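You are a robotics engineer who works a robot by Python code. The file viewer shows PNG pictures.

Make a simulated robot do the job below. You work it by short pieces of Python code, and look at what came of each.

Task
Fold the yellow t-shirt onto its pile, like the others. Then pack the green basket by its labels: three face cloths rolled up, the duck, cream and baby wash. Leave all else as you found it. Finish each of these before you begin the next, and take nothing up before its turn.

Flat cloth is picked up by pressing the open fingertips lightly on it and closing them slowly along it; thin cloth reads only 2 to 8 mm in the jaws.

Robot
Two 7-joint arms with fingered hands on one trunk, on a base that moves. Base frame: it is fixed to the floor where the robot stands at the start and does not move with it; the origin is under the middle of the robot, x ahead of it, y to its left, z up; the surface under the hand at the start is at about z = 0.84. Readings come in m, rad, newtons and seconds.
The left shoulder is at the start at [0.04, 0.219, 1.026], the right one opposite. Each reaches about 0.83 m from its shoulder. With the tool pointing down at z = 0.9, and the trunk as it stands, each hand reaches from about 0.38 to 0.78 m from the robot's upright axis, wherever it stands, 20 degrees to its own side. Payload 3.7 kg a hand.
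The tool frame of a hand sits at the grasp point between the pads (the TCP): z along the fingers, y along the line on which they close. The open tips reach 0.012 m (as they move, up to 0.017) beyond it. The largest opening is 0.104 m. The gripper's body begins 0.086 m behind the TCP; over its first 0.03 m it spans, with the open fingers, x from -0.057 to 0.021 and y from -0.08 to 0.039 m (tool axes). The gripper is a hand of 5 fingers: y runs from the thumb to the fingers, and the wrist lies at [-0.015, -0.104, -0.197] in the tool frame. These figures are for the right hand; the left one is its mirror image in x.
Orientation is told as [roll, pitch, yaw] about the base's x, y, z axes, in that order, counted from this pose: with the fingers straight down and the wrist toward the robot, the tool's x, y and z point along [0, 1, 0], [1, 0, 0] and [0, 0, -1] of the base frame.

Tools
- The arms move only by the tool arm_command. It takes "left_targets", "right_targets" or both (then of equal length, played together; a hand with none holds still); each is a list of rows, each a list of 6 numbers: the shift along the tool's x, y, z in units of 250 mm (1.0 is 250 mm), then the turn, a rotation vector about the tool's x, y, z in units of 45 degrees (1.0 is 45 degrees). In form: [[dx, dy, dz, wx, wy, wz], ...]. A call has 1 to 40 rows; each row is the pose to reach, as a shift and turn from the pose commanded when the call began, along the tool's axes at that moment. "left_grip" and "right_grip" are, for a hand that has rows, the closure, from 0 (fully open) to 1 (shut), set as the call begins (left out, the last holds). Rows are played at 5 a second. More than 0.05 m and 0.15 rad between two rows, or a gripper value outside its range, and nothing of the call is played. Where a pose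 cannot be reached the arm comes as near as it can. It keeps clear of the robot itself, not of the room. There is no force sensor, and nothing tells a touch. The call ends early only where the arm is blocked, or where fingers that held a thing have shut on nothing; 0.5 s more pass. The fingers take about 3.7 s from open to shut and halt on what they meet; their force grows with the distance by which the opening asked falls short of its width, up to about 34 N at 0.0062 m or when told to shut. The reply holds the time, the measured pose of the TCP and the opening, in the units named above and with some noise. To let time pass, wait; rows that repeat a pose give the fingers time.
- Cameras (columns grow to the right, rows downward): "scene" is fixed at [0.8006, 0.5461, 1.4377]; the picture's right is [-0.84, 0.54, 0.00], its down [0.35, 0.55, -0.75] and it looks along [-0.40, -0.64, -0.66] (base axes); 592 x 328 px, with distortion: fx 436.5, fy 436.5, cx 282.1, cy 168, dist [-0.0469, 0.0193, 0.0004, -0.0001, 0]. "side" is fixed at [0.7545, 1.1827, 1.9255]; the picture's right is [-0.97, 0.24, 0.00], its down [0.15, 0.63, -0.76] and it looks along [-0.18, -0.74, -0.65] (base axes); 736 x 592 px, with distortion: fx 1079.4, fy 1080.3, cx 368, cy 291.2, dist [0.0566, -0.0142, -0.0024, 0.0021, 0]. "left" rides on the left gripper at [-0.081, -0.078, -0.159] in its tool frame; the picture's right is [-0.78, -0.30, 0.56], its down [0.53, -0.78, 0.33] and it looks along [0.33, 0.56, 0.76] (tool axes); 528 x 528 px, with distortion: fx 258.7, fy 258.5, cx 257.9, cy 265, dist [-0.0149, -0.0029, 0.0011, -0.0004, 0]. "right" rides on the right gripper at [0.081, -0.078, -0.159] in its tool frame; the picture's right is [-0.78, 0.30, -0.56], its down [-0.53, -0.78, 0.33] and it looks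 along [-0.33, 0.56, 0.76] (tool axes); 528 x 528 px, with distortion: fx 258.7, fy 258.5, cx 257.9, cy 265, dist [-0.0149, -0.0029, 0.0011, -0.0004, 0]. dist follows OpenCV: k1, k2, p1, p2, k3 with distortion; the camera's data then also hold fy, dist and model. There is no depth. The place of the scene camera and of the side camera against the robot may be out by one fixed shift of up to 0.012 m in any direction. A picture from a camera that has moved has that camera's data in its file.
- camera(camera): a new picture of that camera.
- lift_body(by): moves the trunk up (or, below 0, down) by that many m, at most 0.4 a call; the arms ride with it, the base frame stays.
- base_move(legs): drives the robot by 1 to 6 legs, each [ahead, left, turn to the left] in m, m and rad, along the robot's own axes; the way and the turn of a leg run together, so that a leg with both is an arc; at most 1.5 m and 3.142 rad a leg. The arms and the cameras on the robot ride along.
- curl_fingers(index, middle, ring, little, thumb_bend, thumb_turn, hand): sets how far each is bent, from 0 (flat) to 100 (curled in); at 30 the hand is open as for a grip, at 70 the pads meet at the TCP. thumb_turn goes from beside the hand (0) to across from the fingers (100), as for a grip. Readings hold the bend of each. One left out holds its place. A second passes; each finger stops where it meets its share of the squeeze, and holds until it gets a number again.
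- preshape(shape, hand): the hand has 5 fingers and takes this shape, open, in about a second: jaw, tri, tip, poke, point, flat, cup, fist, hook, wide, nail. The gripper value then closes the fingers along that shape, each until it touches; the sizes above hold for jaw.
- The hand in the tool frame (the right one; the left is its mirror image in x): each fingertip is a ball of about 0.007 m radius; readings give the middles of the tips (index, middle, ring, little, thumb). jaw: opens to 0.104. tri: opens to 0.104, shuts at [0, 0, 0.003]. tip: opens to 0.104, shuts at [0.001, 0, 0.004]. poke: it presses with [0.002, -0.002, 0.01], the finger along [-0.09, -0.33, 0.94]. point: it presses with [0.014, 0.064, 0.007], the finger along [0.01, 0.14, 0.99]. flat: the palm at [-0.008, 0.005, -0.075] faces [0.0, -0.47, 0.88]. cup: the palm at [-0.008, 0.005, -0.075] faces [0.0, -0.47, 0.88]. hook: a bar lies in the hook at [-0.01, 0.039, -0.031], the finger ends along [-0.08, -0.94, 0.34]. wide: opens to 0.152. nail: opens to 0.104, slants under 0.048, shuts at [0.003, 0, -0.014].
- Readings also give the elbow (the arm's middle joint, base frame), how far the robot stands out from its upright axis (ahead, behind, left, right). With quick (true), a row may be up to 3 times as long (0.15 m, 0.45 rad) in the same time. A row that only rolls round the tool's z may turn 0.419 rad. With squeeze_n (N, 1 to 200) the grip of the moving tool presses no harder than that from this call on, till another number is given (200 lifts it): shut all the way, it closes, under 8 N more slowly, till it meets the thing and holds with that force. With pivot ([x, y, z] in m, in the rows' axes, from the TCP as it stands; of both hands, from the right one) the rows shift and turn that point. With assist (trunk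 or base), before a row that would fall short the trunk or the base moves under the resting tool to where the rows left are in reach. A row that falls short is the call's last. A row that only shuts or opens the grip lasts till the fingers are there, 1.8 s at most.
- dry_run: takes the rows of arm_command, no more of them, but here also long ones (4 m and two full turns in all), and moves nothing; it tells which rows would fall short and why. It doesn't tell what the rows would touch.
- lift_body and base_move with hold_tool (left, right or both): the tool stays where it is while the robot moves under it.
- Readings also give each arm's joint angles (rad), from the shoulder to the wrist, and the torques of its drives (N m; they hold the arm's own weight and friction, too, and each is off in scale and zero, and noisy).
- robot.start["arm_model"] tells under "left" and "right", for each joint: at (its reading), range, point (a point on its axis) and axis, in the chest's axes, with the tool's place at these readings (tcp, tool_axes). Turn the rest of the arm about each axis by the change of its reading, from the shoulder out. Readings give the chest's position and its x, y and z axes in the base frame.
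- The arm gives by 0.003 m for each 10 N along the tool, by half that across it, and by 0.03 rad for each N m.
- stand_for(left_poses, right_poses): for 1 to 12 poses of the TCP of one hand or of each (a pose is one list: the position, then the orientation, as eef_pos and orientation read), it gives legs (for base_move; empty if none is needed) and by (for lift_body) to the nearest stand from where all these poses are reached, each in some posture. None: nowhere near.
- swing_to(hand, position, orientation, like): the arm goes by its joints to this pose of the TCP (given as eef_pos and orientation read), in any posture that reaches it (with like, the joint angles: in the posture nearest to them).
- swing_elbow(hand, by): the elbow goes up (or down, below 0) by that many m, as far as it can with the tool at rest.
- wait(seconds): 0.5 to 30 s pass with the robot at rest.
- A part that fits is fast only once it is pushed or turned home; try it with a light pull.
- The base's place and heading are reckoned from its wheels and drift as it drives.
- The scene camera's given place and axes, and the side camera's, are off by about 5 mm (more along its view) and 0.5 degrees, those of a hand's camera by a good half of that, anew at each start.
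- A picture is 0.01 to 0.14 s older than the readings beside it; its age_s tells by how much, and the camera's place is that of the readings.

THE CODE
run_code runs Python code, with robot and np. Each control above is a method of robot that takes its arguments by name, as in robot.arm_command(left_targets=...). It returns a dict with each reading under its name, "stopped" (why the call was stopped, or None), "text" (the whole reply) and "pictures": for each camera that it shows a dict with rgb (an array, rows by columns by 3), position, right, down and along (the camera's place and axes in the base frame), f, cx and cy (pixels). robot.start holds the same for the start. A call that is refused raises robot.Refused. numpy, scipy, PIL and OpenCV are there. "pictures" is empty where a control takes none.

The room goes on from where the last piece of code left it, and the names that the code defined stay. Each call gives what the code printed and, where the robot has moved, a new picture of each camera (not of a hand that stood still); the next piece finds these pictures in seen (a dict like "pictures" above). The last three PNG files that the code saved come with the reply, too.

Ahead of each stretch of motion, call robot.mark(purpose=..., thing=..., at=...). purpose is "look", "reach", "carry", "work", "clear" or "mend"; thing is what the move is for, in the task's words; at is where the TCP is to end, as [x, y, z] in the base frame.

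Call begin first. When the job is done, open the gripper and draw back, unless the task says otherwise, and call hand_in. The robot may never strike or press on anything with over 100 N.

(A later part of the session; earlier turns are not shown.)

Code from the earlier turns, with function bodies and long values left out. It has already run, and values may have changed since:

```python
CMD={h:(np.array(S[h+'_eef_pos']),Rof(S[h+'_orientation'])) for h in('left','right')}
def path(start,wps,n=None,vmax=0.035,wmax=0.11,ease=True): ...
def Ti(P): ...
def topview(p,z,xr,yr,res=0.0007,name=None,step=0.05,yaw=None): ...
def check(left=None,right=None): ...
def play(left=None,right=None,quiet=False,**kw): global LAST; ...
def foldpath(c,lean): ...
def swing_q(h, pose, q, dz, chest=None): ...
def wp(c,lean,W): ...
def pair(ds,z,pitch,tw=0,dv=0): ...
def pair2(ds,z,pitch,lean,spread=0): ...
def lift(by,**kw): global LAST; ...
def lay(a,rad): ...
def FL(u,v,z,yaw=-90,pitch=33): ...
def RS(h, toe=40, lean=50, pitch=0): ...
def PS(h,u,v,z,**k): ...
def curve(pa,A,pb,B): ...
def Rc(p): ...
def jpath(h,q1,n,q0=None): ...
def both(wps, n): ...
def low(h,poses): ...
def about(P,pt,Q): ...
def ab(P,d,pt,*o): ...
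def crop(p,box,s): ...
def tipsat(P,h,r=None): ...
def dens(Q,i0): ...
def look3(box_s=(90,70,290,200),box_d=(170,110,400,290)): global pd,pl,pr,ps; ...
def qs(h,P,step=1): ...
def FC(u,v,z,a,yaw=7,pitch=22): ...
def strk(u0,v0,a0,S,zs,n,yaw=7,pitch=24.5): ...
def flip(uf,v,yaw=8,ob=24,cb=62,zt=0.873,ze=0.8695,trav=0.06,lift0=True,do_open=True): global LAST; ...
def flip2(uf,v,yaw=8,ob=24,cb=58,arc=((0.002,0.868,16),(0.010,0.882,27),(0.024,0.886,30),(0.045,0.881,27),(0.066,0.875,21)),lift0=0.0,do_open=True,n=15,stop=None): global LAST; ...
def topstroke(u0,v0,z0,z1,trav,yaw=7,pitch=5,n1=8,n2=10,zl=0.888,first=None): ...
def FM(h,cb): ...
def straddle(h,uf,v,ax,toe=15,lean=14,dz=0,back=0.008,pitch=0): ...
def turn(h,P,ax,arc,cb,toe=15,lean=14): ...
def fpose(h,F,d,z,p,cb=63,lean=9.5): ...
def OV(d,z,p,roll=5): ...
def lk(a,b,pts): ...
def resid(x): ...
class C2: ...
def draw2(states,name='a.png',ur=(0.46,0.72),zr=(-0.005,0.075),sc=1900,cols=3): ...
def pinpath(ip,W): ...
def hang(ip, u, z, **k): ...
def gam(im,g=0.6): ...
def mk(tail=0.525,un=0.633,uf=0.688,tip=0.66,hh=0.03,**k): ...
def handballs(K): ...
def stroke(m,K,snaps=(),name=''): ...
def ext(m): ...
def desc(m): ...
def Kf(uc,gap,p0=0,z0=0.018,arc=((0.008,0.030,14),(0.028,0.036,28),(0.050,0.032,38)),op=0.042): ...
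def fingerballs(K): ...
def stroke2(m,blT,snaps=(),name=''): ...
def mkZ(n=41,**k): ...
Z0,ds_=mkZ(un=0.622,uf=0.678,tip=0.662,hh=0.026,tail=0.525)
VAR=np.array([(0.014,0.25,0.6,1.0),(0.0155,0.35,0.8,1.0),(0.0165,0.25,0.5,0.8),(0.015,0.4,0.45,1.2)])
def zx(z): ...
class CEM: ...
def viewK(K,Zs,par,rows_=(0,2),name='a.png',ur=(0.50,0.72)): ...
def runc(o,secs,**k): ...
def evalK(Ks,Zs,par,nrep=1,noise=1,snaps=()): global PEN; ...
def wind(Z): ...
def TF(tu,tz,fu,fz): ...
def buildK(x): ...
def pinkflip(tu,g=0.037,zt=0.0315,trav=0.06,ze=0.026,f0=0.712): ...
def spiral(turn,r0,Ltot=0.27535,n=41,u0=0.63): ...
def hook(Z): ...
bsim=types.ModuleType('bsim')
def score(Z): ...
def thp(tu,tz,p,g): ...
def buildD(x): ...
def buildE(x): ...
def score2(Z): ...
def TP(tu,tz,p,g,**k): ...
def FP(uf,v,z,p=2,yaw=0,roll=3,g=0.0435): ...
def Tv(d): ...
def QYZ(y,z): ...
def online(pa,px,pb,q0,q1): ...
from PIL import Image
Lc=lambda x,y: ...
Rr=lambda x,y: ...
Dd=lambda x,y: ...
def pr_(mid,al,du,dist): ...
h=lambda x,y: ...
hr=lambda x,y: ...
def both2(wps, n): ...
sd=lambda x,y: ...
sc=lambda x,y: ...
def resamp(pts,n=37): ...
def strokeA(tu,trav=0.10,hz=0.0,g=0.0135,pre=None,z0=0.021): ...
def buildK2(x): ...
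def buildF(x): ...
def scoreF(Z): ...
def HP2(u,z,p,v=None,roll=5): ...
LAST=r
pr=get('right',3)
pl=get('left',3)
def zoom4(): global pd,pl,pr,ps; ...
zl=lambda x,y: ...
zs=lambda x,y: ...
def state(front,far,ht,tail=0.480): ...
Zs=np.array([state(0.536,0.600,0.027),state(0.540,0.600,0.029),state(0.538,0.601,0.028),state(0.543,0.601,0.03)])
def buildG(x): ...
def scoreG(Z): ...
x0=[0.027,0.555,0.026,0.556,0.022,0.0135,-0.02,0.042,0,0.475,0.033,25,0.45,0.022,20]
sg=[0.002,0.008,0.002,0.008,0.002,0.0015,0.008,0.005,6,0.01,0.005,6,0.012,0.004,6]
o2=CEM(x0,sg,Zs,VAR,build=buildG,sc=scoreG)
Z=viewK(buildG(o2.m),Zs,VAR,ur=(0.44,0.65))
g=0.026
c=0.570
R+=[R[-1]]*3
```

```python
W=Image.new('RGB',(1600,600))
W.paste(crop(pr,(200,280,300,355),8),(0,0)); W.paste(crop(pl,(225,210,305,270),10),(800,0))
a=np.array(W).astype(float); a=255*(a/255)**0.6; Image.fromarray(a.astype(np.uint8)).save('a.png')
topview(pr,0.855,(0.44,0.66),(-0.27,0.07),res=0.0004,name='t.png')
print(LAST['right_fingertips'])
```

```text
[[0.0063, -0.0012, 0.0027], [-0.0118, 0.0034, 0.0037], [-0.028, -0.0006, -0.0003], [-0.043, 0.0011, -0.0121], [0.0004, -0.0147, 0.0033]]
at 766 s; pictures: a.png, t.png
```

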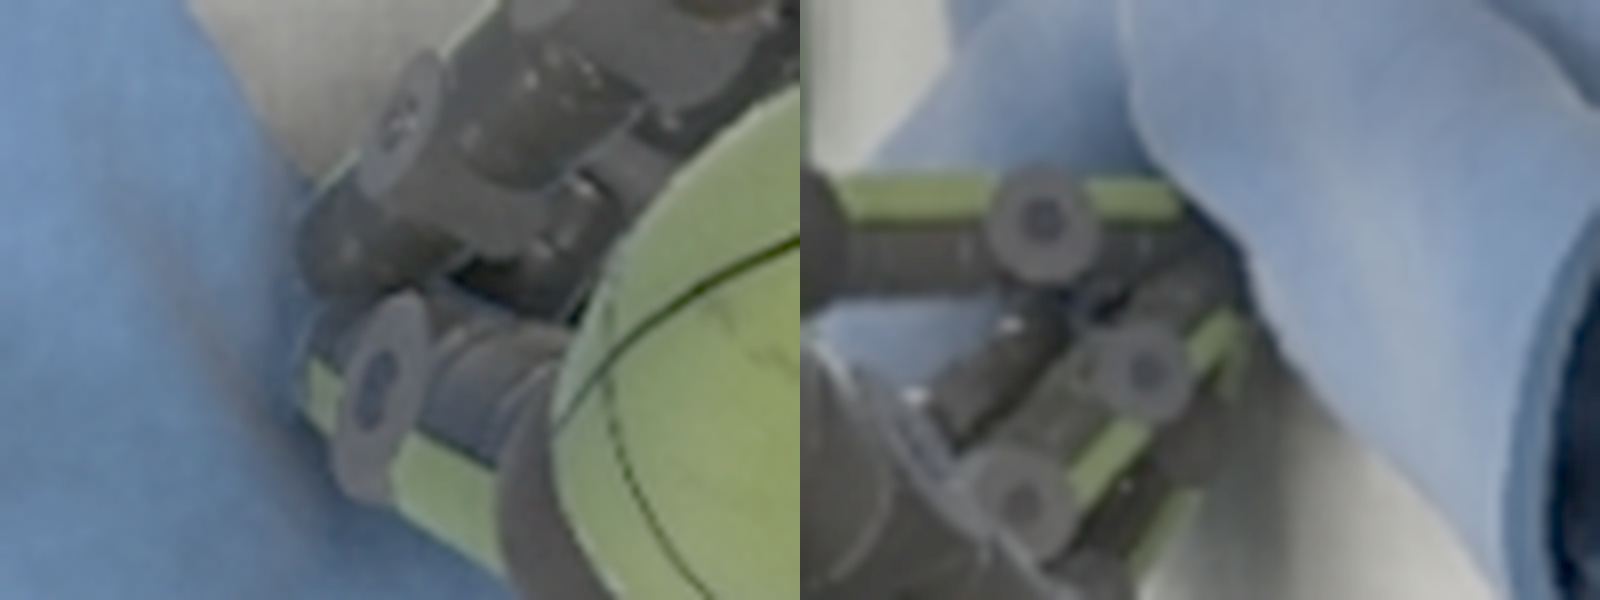

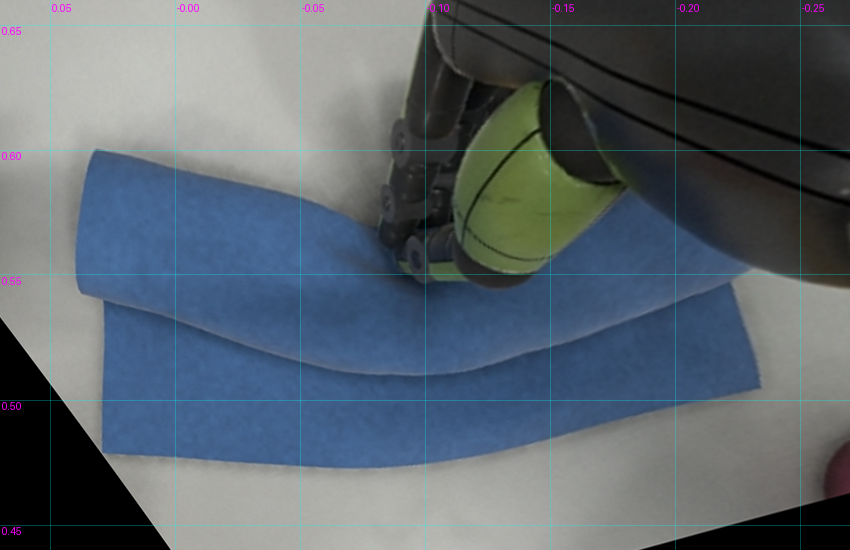

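```python
robot.mark(purpose='mend',thing='blue face cloth',at=list(HP2(0.567,0.04,-15)[0]))
R=path(CMD['right'],[HP2(0.572,0.032,-18),HP2(0.569,0.04,-15)],n=6)
r=play(right=R,right_grip=0.63,squeeze_n=10)
print(tipsat(CMD['right'],'right'))
zoom4(); topview(pr,0.855,(0.44,0.66),(-0.27,0.07),res=0.0004,name='t.png')
```

```text
right T [ 0.57   -0.0912  0.8826] err [0.001  0.0016 0.0006] ang [ 0.1 -0.1 -0.1] w 0.0381 elbow [ 0.3428 -0.3622  1.0772] 
   q [1.203, 0.524, -1.278, 1.578, 0.986, -1.379, 0.976] tau [14.3, 1.73, 5.85, 1.98, -0.27, 0.38, 0.01] 
   idx [0.0063, 0.0257, 0.0043] [ 0.5933 -0.0829  0.8724] th [0.0, -0.0266, 0.0028] [ 0.5436 -0.0928  0.8867] [56.0, 55.0, 55.0, 56.0, 56.0, 100.0]
[[ 0.5923 -0.0844  0.8717]
 [ 0.5949 -0.1021  0.8697]
 [ 0.5966 -0.1176  0.8728]
 [ 0.6007 -0.1342  0.8821]
 [ 0.5426 -0.0943  0.8862]]
at 768 s; pictures: scene, right, side, a.png, t.png
```

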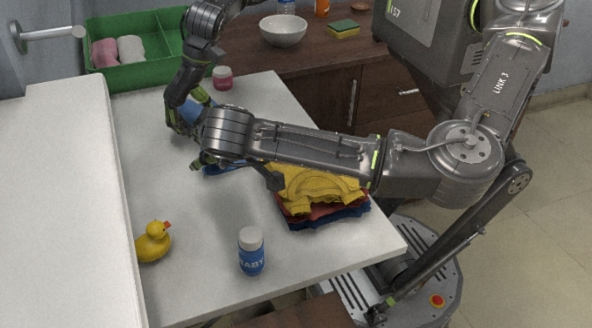

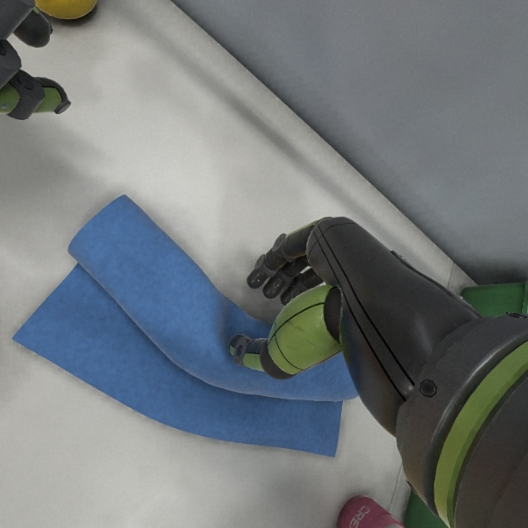

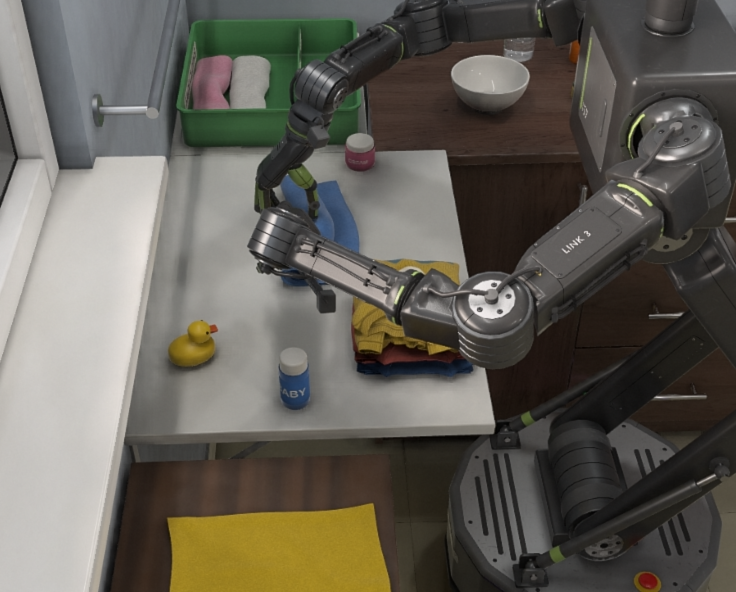

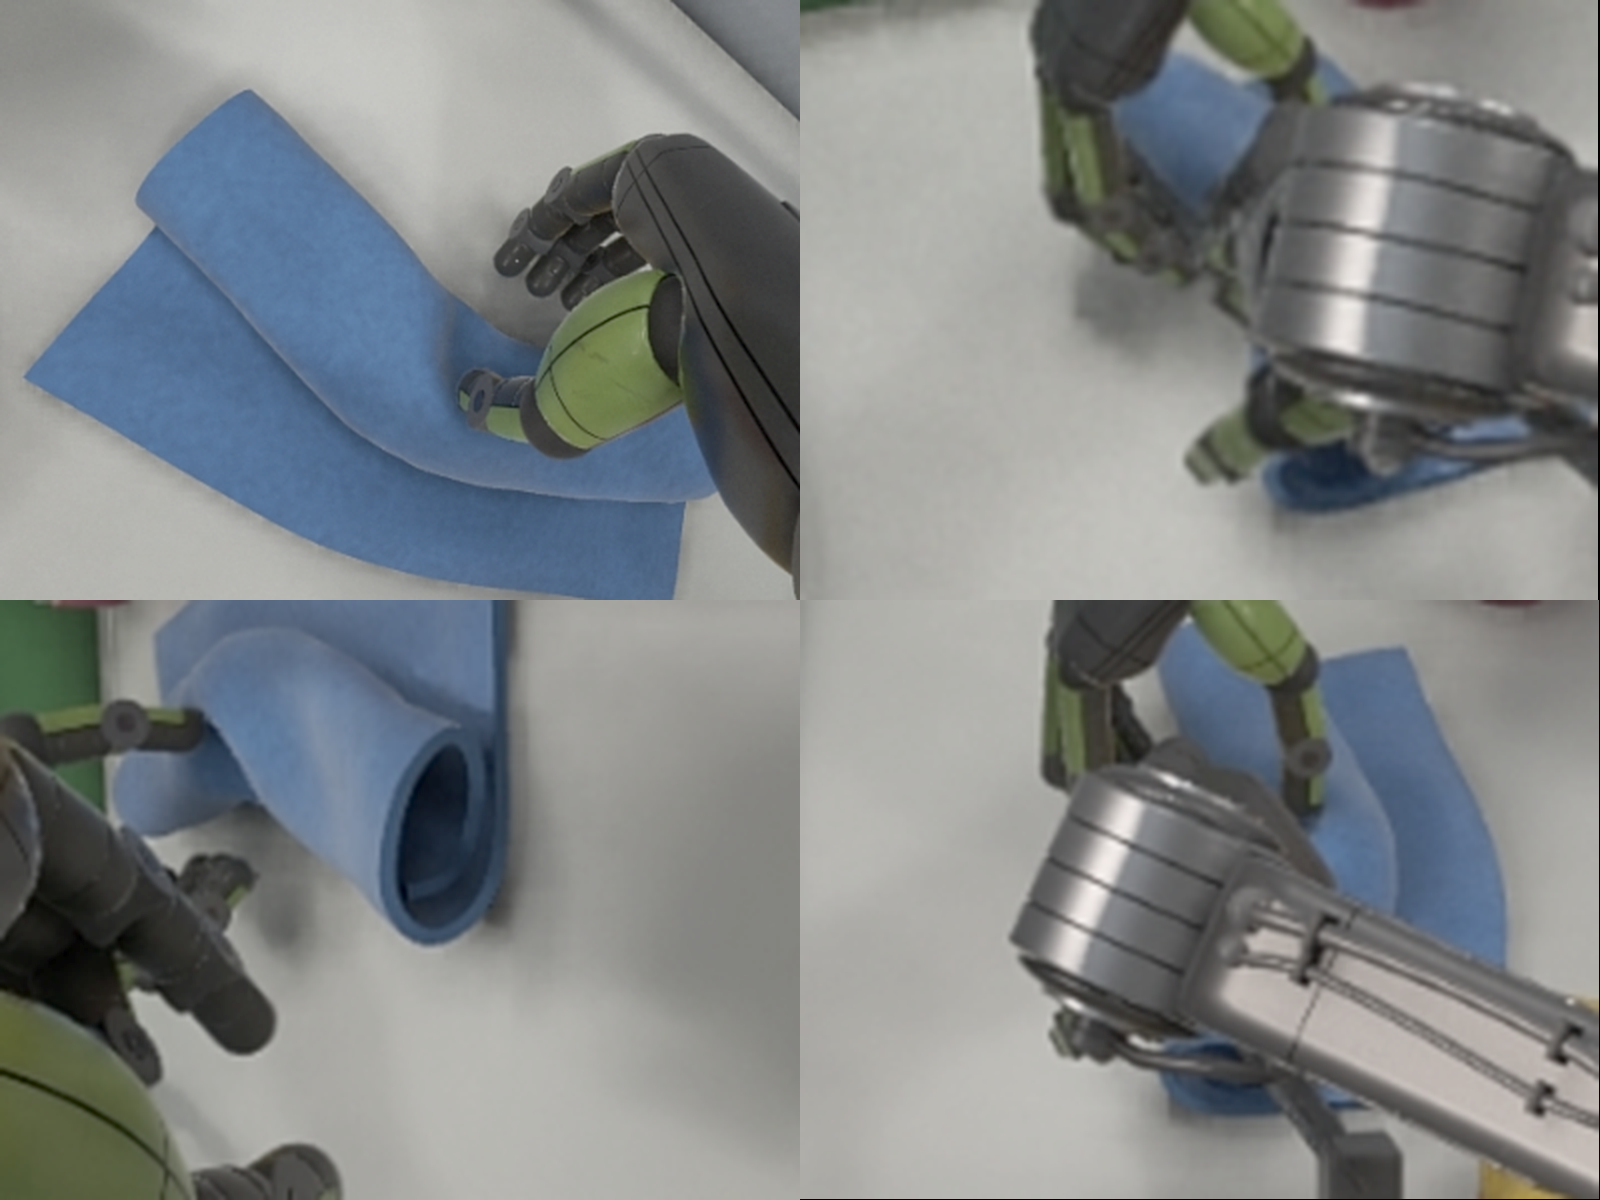

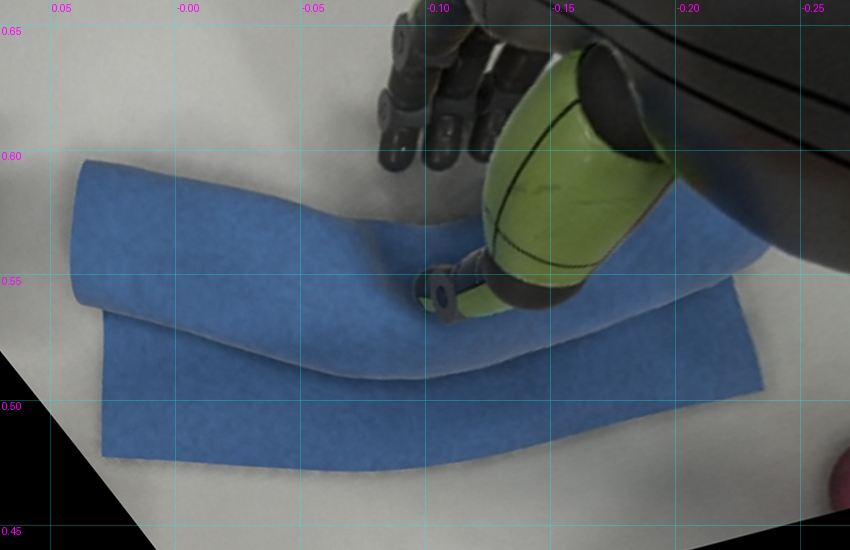

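```python
R=path(CMD['right'],[HP2(0.562,0.03,-14),HP2(0.5595,0.017,-13)],n=5)
r=play(right=R,squeeze_n=10)
print(tipsat(CMD['right'],'right'))
c=0.561
R=path(CMD['right'],[HP2(0.560,0.0162,-18),HP2(c,0.0155,-25)],n=4,ease=False); R+=[R[-1]]*4
r=play(right=R,right_grip=1,squeeze_n=10)
print(tipsat(CMD['right'],'right'))
zoom4()
W=Image.new('RGB',(1600,600))
W.paste(crop(pr,(200,280,300,355),8),(0,0)); W.paste(crop(pl,(225,210,305,270),10),(800,0))
a=np.array(W).astype(float); a=255*(a/255)**0.6; Image.fromarray(a.astype(np.uint8)).save('b.png')
```

```text
right T [ 0.5605 -0.0923  0.8607] err [0.001  0.0012 0.0017] ang [-0.  -0.2  0.1] w 0.0385 elbow [ 0.334 -0.369  1.064] 
   q [1.15, 0.552, -1.295, 1.637, 0.908, -1.332, 1.021] tau [12.58, 1.45, 4.72, 1.74, -0.31, 0.36, 0.1] 
   idx [0.0063, 0.0257, 0.0043] [ 0.5842 -0.084   0.8514] th [0.0, -0.0266, 0.0028] [ 0.534  -0.094   0.8639] [56.0, 56.0, 55.0, 56.0, 56.0, 100.0]
[[ 0.5832 -0.0852  0.8496]
 [ 0.584  -0.1026  0.8473]
 [ 0.5874 -0.1184  0.8507]
 [ 0.5912 -0.1351  0.8601]
 [ 0.533  -0.0952  0.8623]]
right T [ 0.5624 -0.0917  0.859 ] err [0.0014 0.0017 0.0015] ang [ 0.1 -0.2  0. ] w 0.0019 elbow [ 0.3509 -0.3411  1.0708] 
   q [1.192, 0.454, -1.271, 1.407, 1.105, -1.433, 0.869] tau [13.64, 1.12, 4.26, 1.76, 0.04, 0.13, 0.01] 
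   idx [0.0061, 0.01, 0.0051] [ 0.5691 -0.0847  0.8507] th [-0.0003, -0.0191, 0.0043] [ 0.5433 -0.093   0.8631] [66.0, 70.0, 72.0, 72.0, 68.0, 100.0]
[[ 0.5677 -0.0864  0.8492]
 [ 0.5627 -0.1032  0.8503]
 [ 0.5625 -0.1215  0.8549]
 [ 0.5684 -0.1373  0.8643]
 [ 0.5419 -0.0947  0.8617]]
at 772 s; pictures: scene, right, side, a.png, b.png
```

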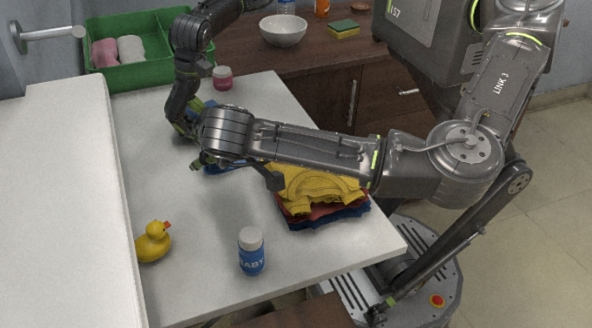

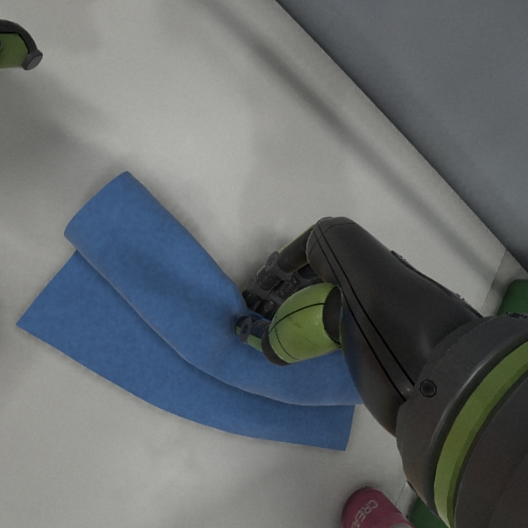

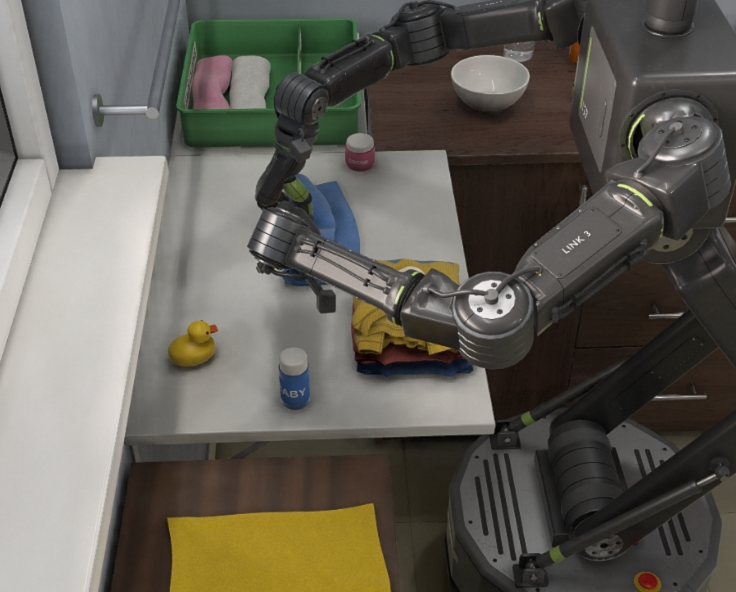

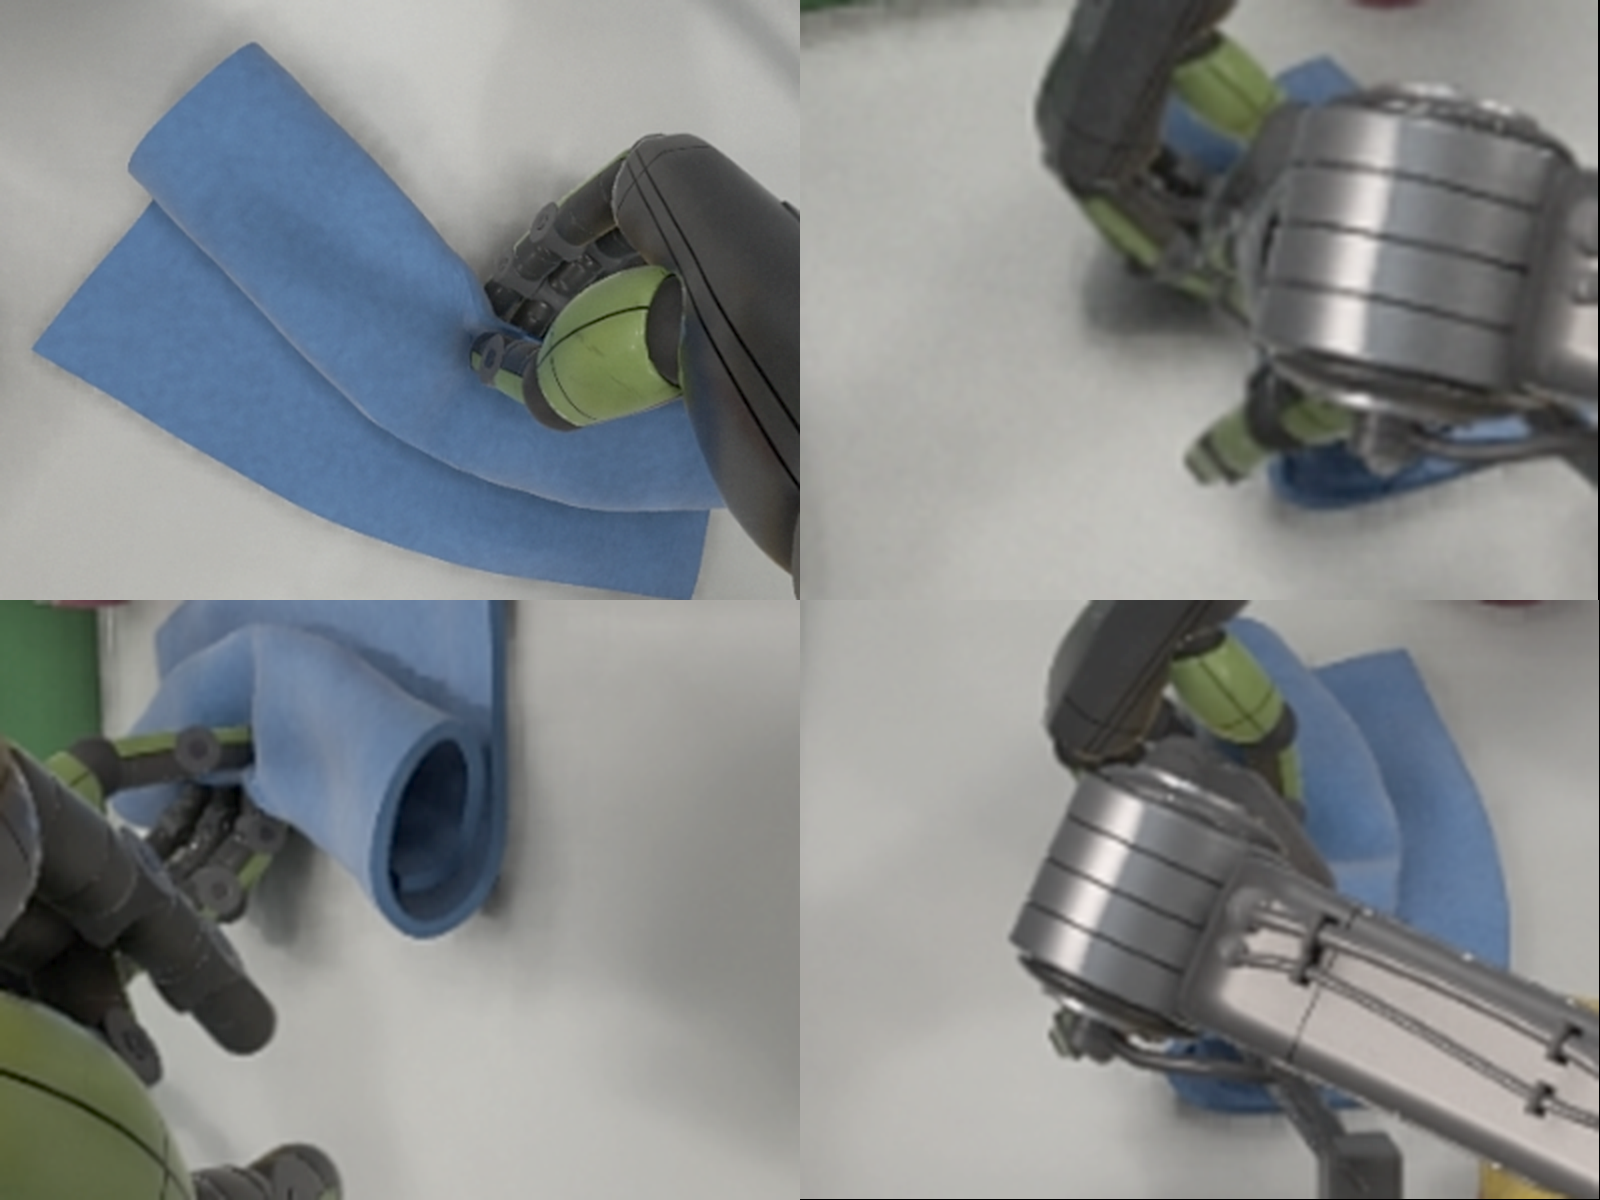

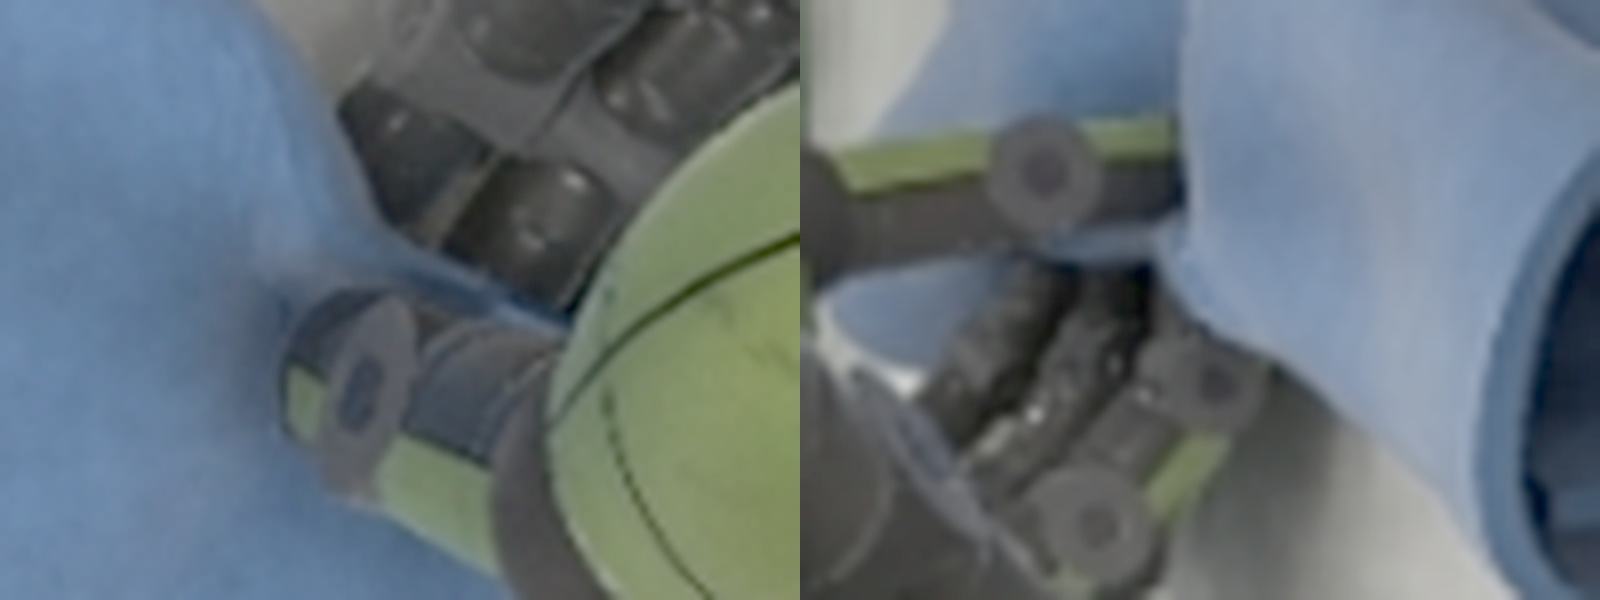

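```python
robot.mark(purpose='work',thing='blue face cloth',at=list(HP2(c-0.088,0.04,25)[0]))
R=path(CMD['right'],[HP2(c+0.001,0.030,-18),HP2(c-0.014,0.047,-5),HP2(c-0.042,0.052,9),HP2(c-0.07,0.047,19),HP2(c-0.088,0.04,25)],n=13)
if check(right=R):
    r=play(right=R,squeeze_n=10)
    zoom4(); topview(pr,0.855,(0.42,0.64),(-0.27,0.07),res=0.0004,name='t.png')
```

```text
right elbow lowest [ 0.2547 -0.4353  1.0203] last [ 0.2547 -0.4353  1.0203] v range -0.4353 -0.3492 wrist last [ 0.2985 -0.1452  1.0147] maxerr 0.0000 q [ 0.85  0.81 -1.46  2.31 -0.14 -1.37  1.53]
every row is in reach
right T [ 0.473  -0.1002  0.8822] err [-0.      0.0007  0.0002] ang [-0.  -0.1 -0. ] w 0.0015 elbow [ 0.253  -0.4349  1.0219] 
   q [0.85, 0.806, -1.464, 2.318, -0.148, -1.37, 1.527] tau [9.6, 2.34, 4.28, 2.93, -0.93, 0.24, 0.03] 
   idx [0.0061, 0.0077, 0.0058] [ 0.4817 -0.093   0.8807] th [0.0006, -0.0102, 0.0014] [ 0.4643 -0.1     0.8767] [67.0, 70.0, 71.0, 72.0, 67.0, 100.0]
at 775 s; pictures: scene, right, side, a.png, t.png
```

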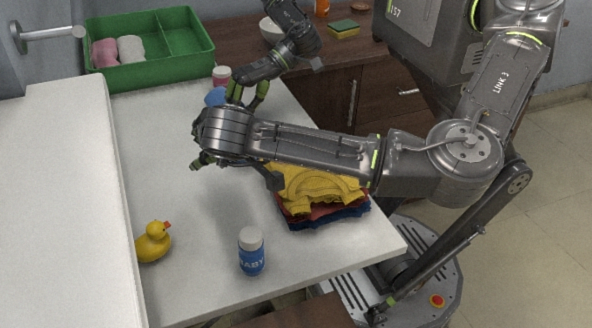

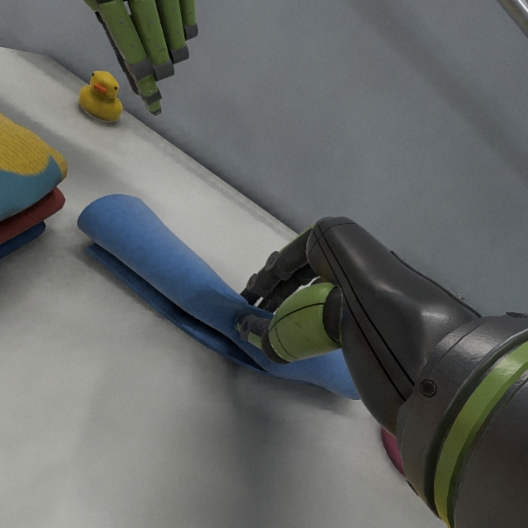

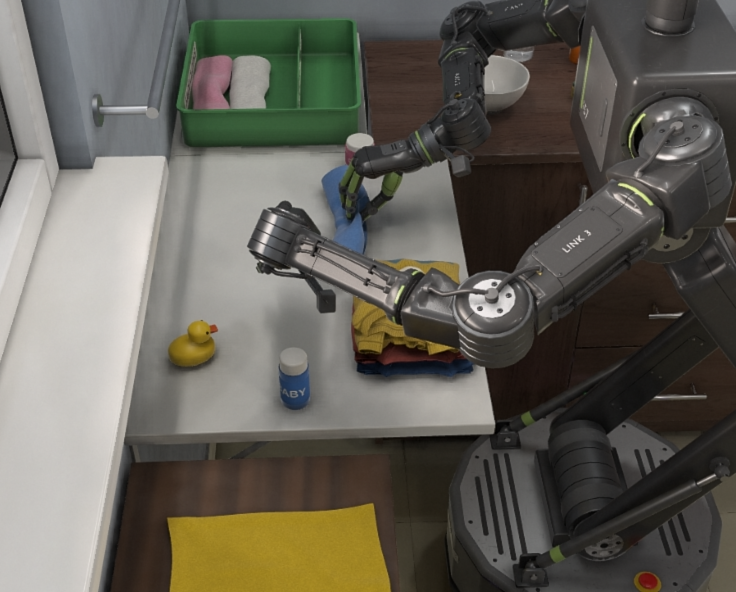

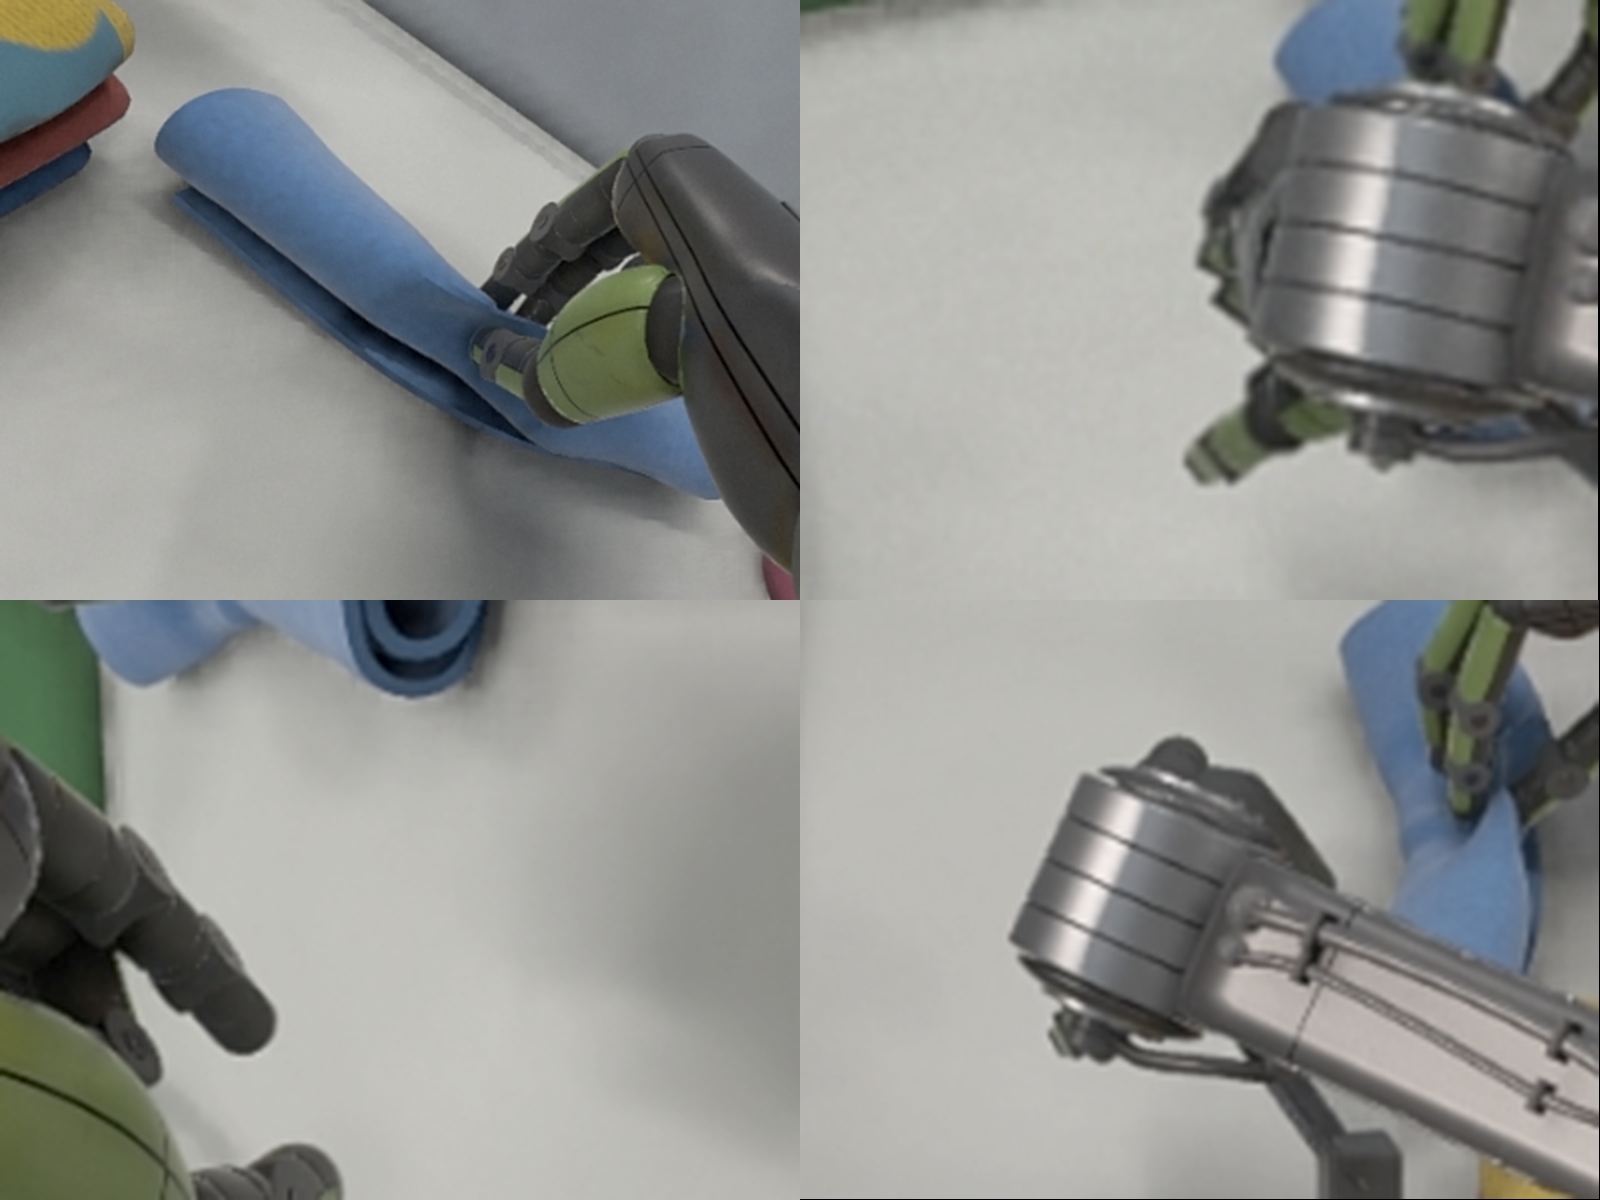

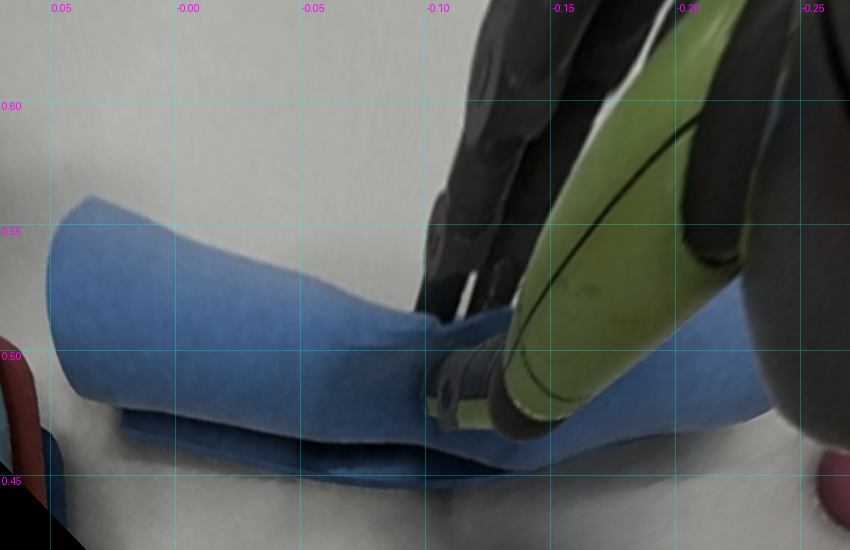

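```python
a=crop(pl,(205,120,345,230),9); a=np.array(a).astype(float); a=255*(a/255)**0.65; Image.fromarray(a.astype(np.uint8)).rotate(-90,expand=True).save('a.png')
```

```text
at 775 s; pictures: a.png
```

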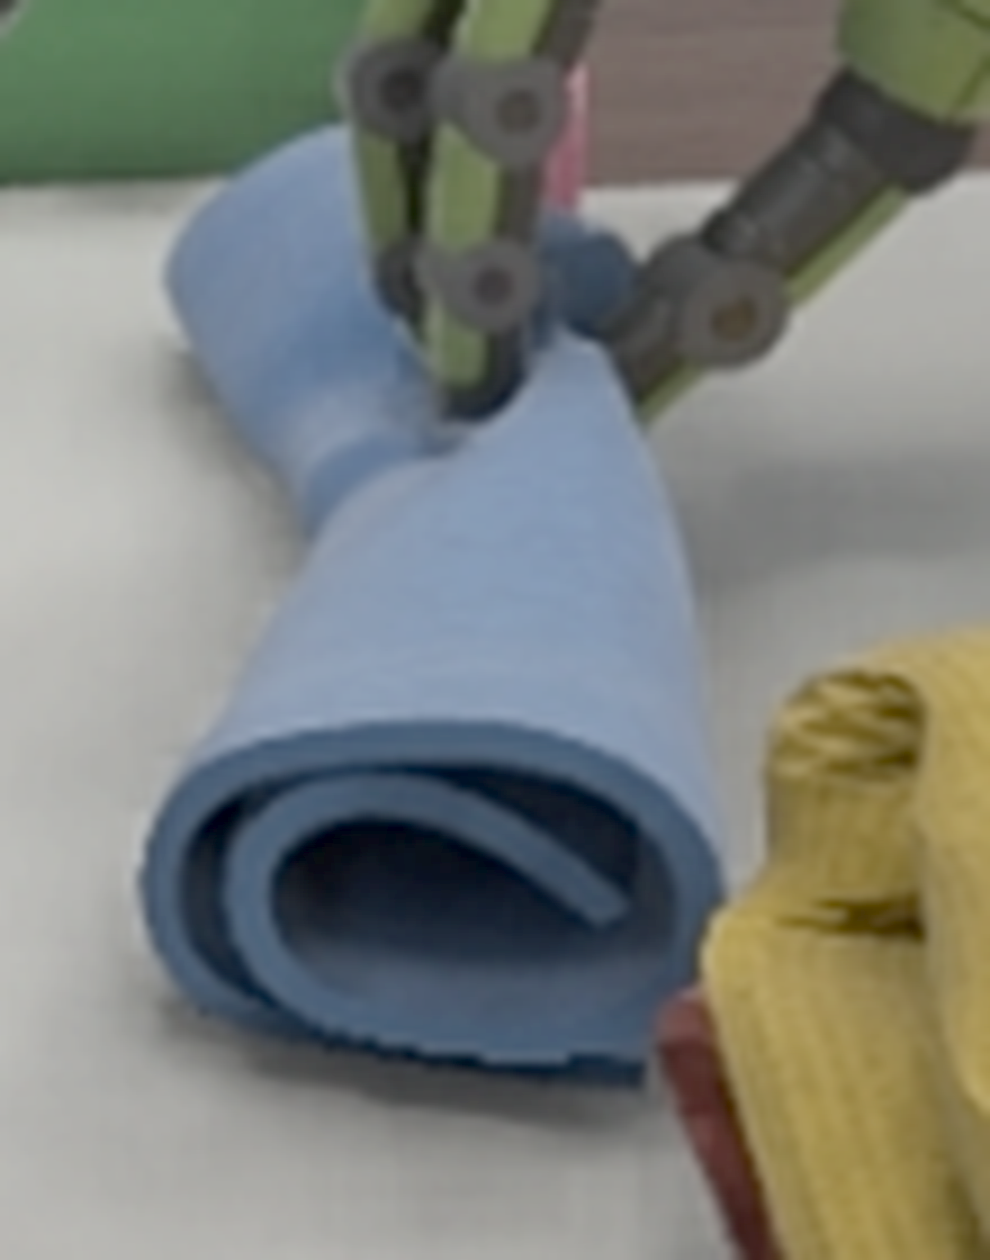

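```python
robot.mark(purpose='reach',thing='blue face cloth',at=list(HP2(0.48,0.0135,0)[0]))
R=path(CMD['right'],[HP2(c-0.098,0.034,23),HP2(c-0.108,0.034,18)],n=5)
R+=path(R[-1],[HP2(c-0.107,0.05,11),HP2(0.479,0.058,0)],n=9)
if check(right=R):
    r=play(right=R,right_grip=0.18,squeeze_n=10)
    look3((130,60,330,190),(230,110,460,290)); topview(pr,0.858,(0.40,0.62),(-0.30,0.07),res=0.0004,name='t.png')
    a=crop(pl,(205,120,345,230),9); a=np.array(a).astype(float); a=255*(a/255)**0.65; Image.fromarray(a.astype(np.uint8)).rotate(-90,expand=True).save('a.png')
```

```text
right elbow lowest [ 0.253  -0.436   1.0196] last [ 0.297  -0.4198  1.0601] v range -0.4368 -0.4198 wrist last [ 0.377  -0.1397  1.0951] maxerr 0.0001 q [ 1.07  0.74 -1.3   2.17  0.63 -1.45  1.31]
every row is in reach
right T [ 0.479  -0.0995  0.8994] err [-0.      0.0009 -0.0006] ang [-0.2  0.  -0.1] w 0.0844 elbow [ 0.2958 -0.4192  1.06  ] 
   q [1.075, 0.74, -1.293, 2.178, 0.632, -1.459, 1.314] tau [10.99, 2.28, 5.03, 1.94, -0.78, 0.5, 0.09] 
   idx [0.0064, 0.0489, 0.0042] [ 0.5273 -0.0894  0.8958] th [0.0006, -0.051, 0.0031] [ 0.428  -0.1021  0.8964] [38.0, 38.0, 37.0, 40.0, 37.0, 98.0]
at 779 s; pictures: scene, right, side, s.png, t.png, a.png
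```

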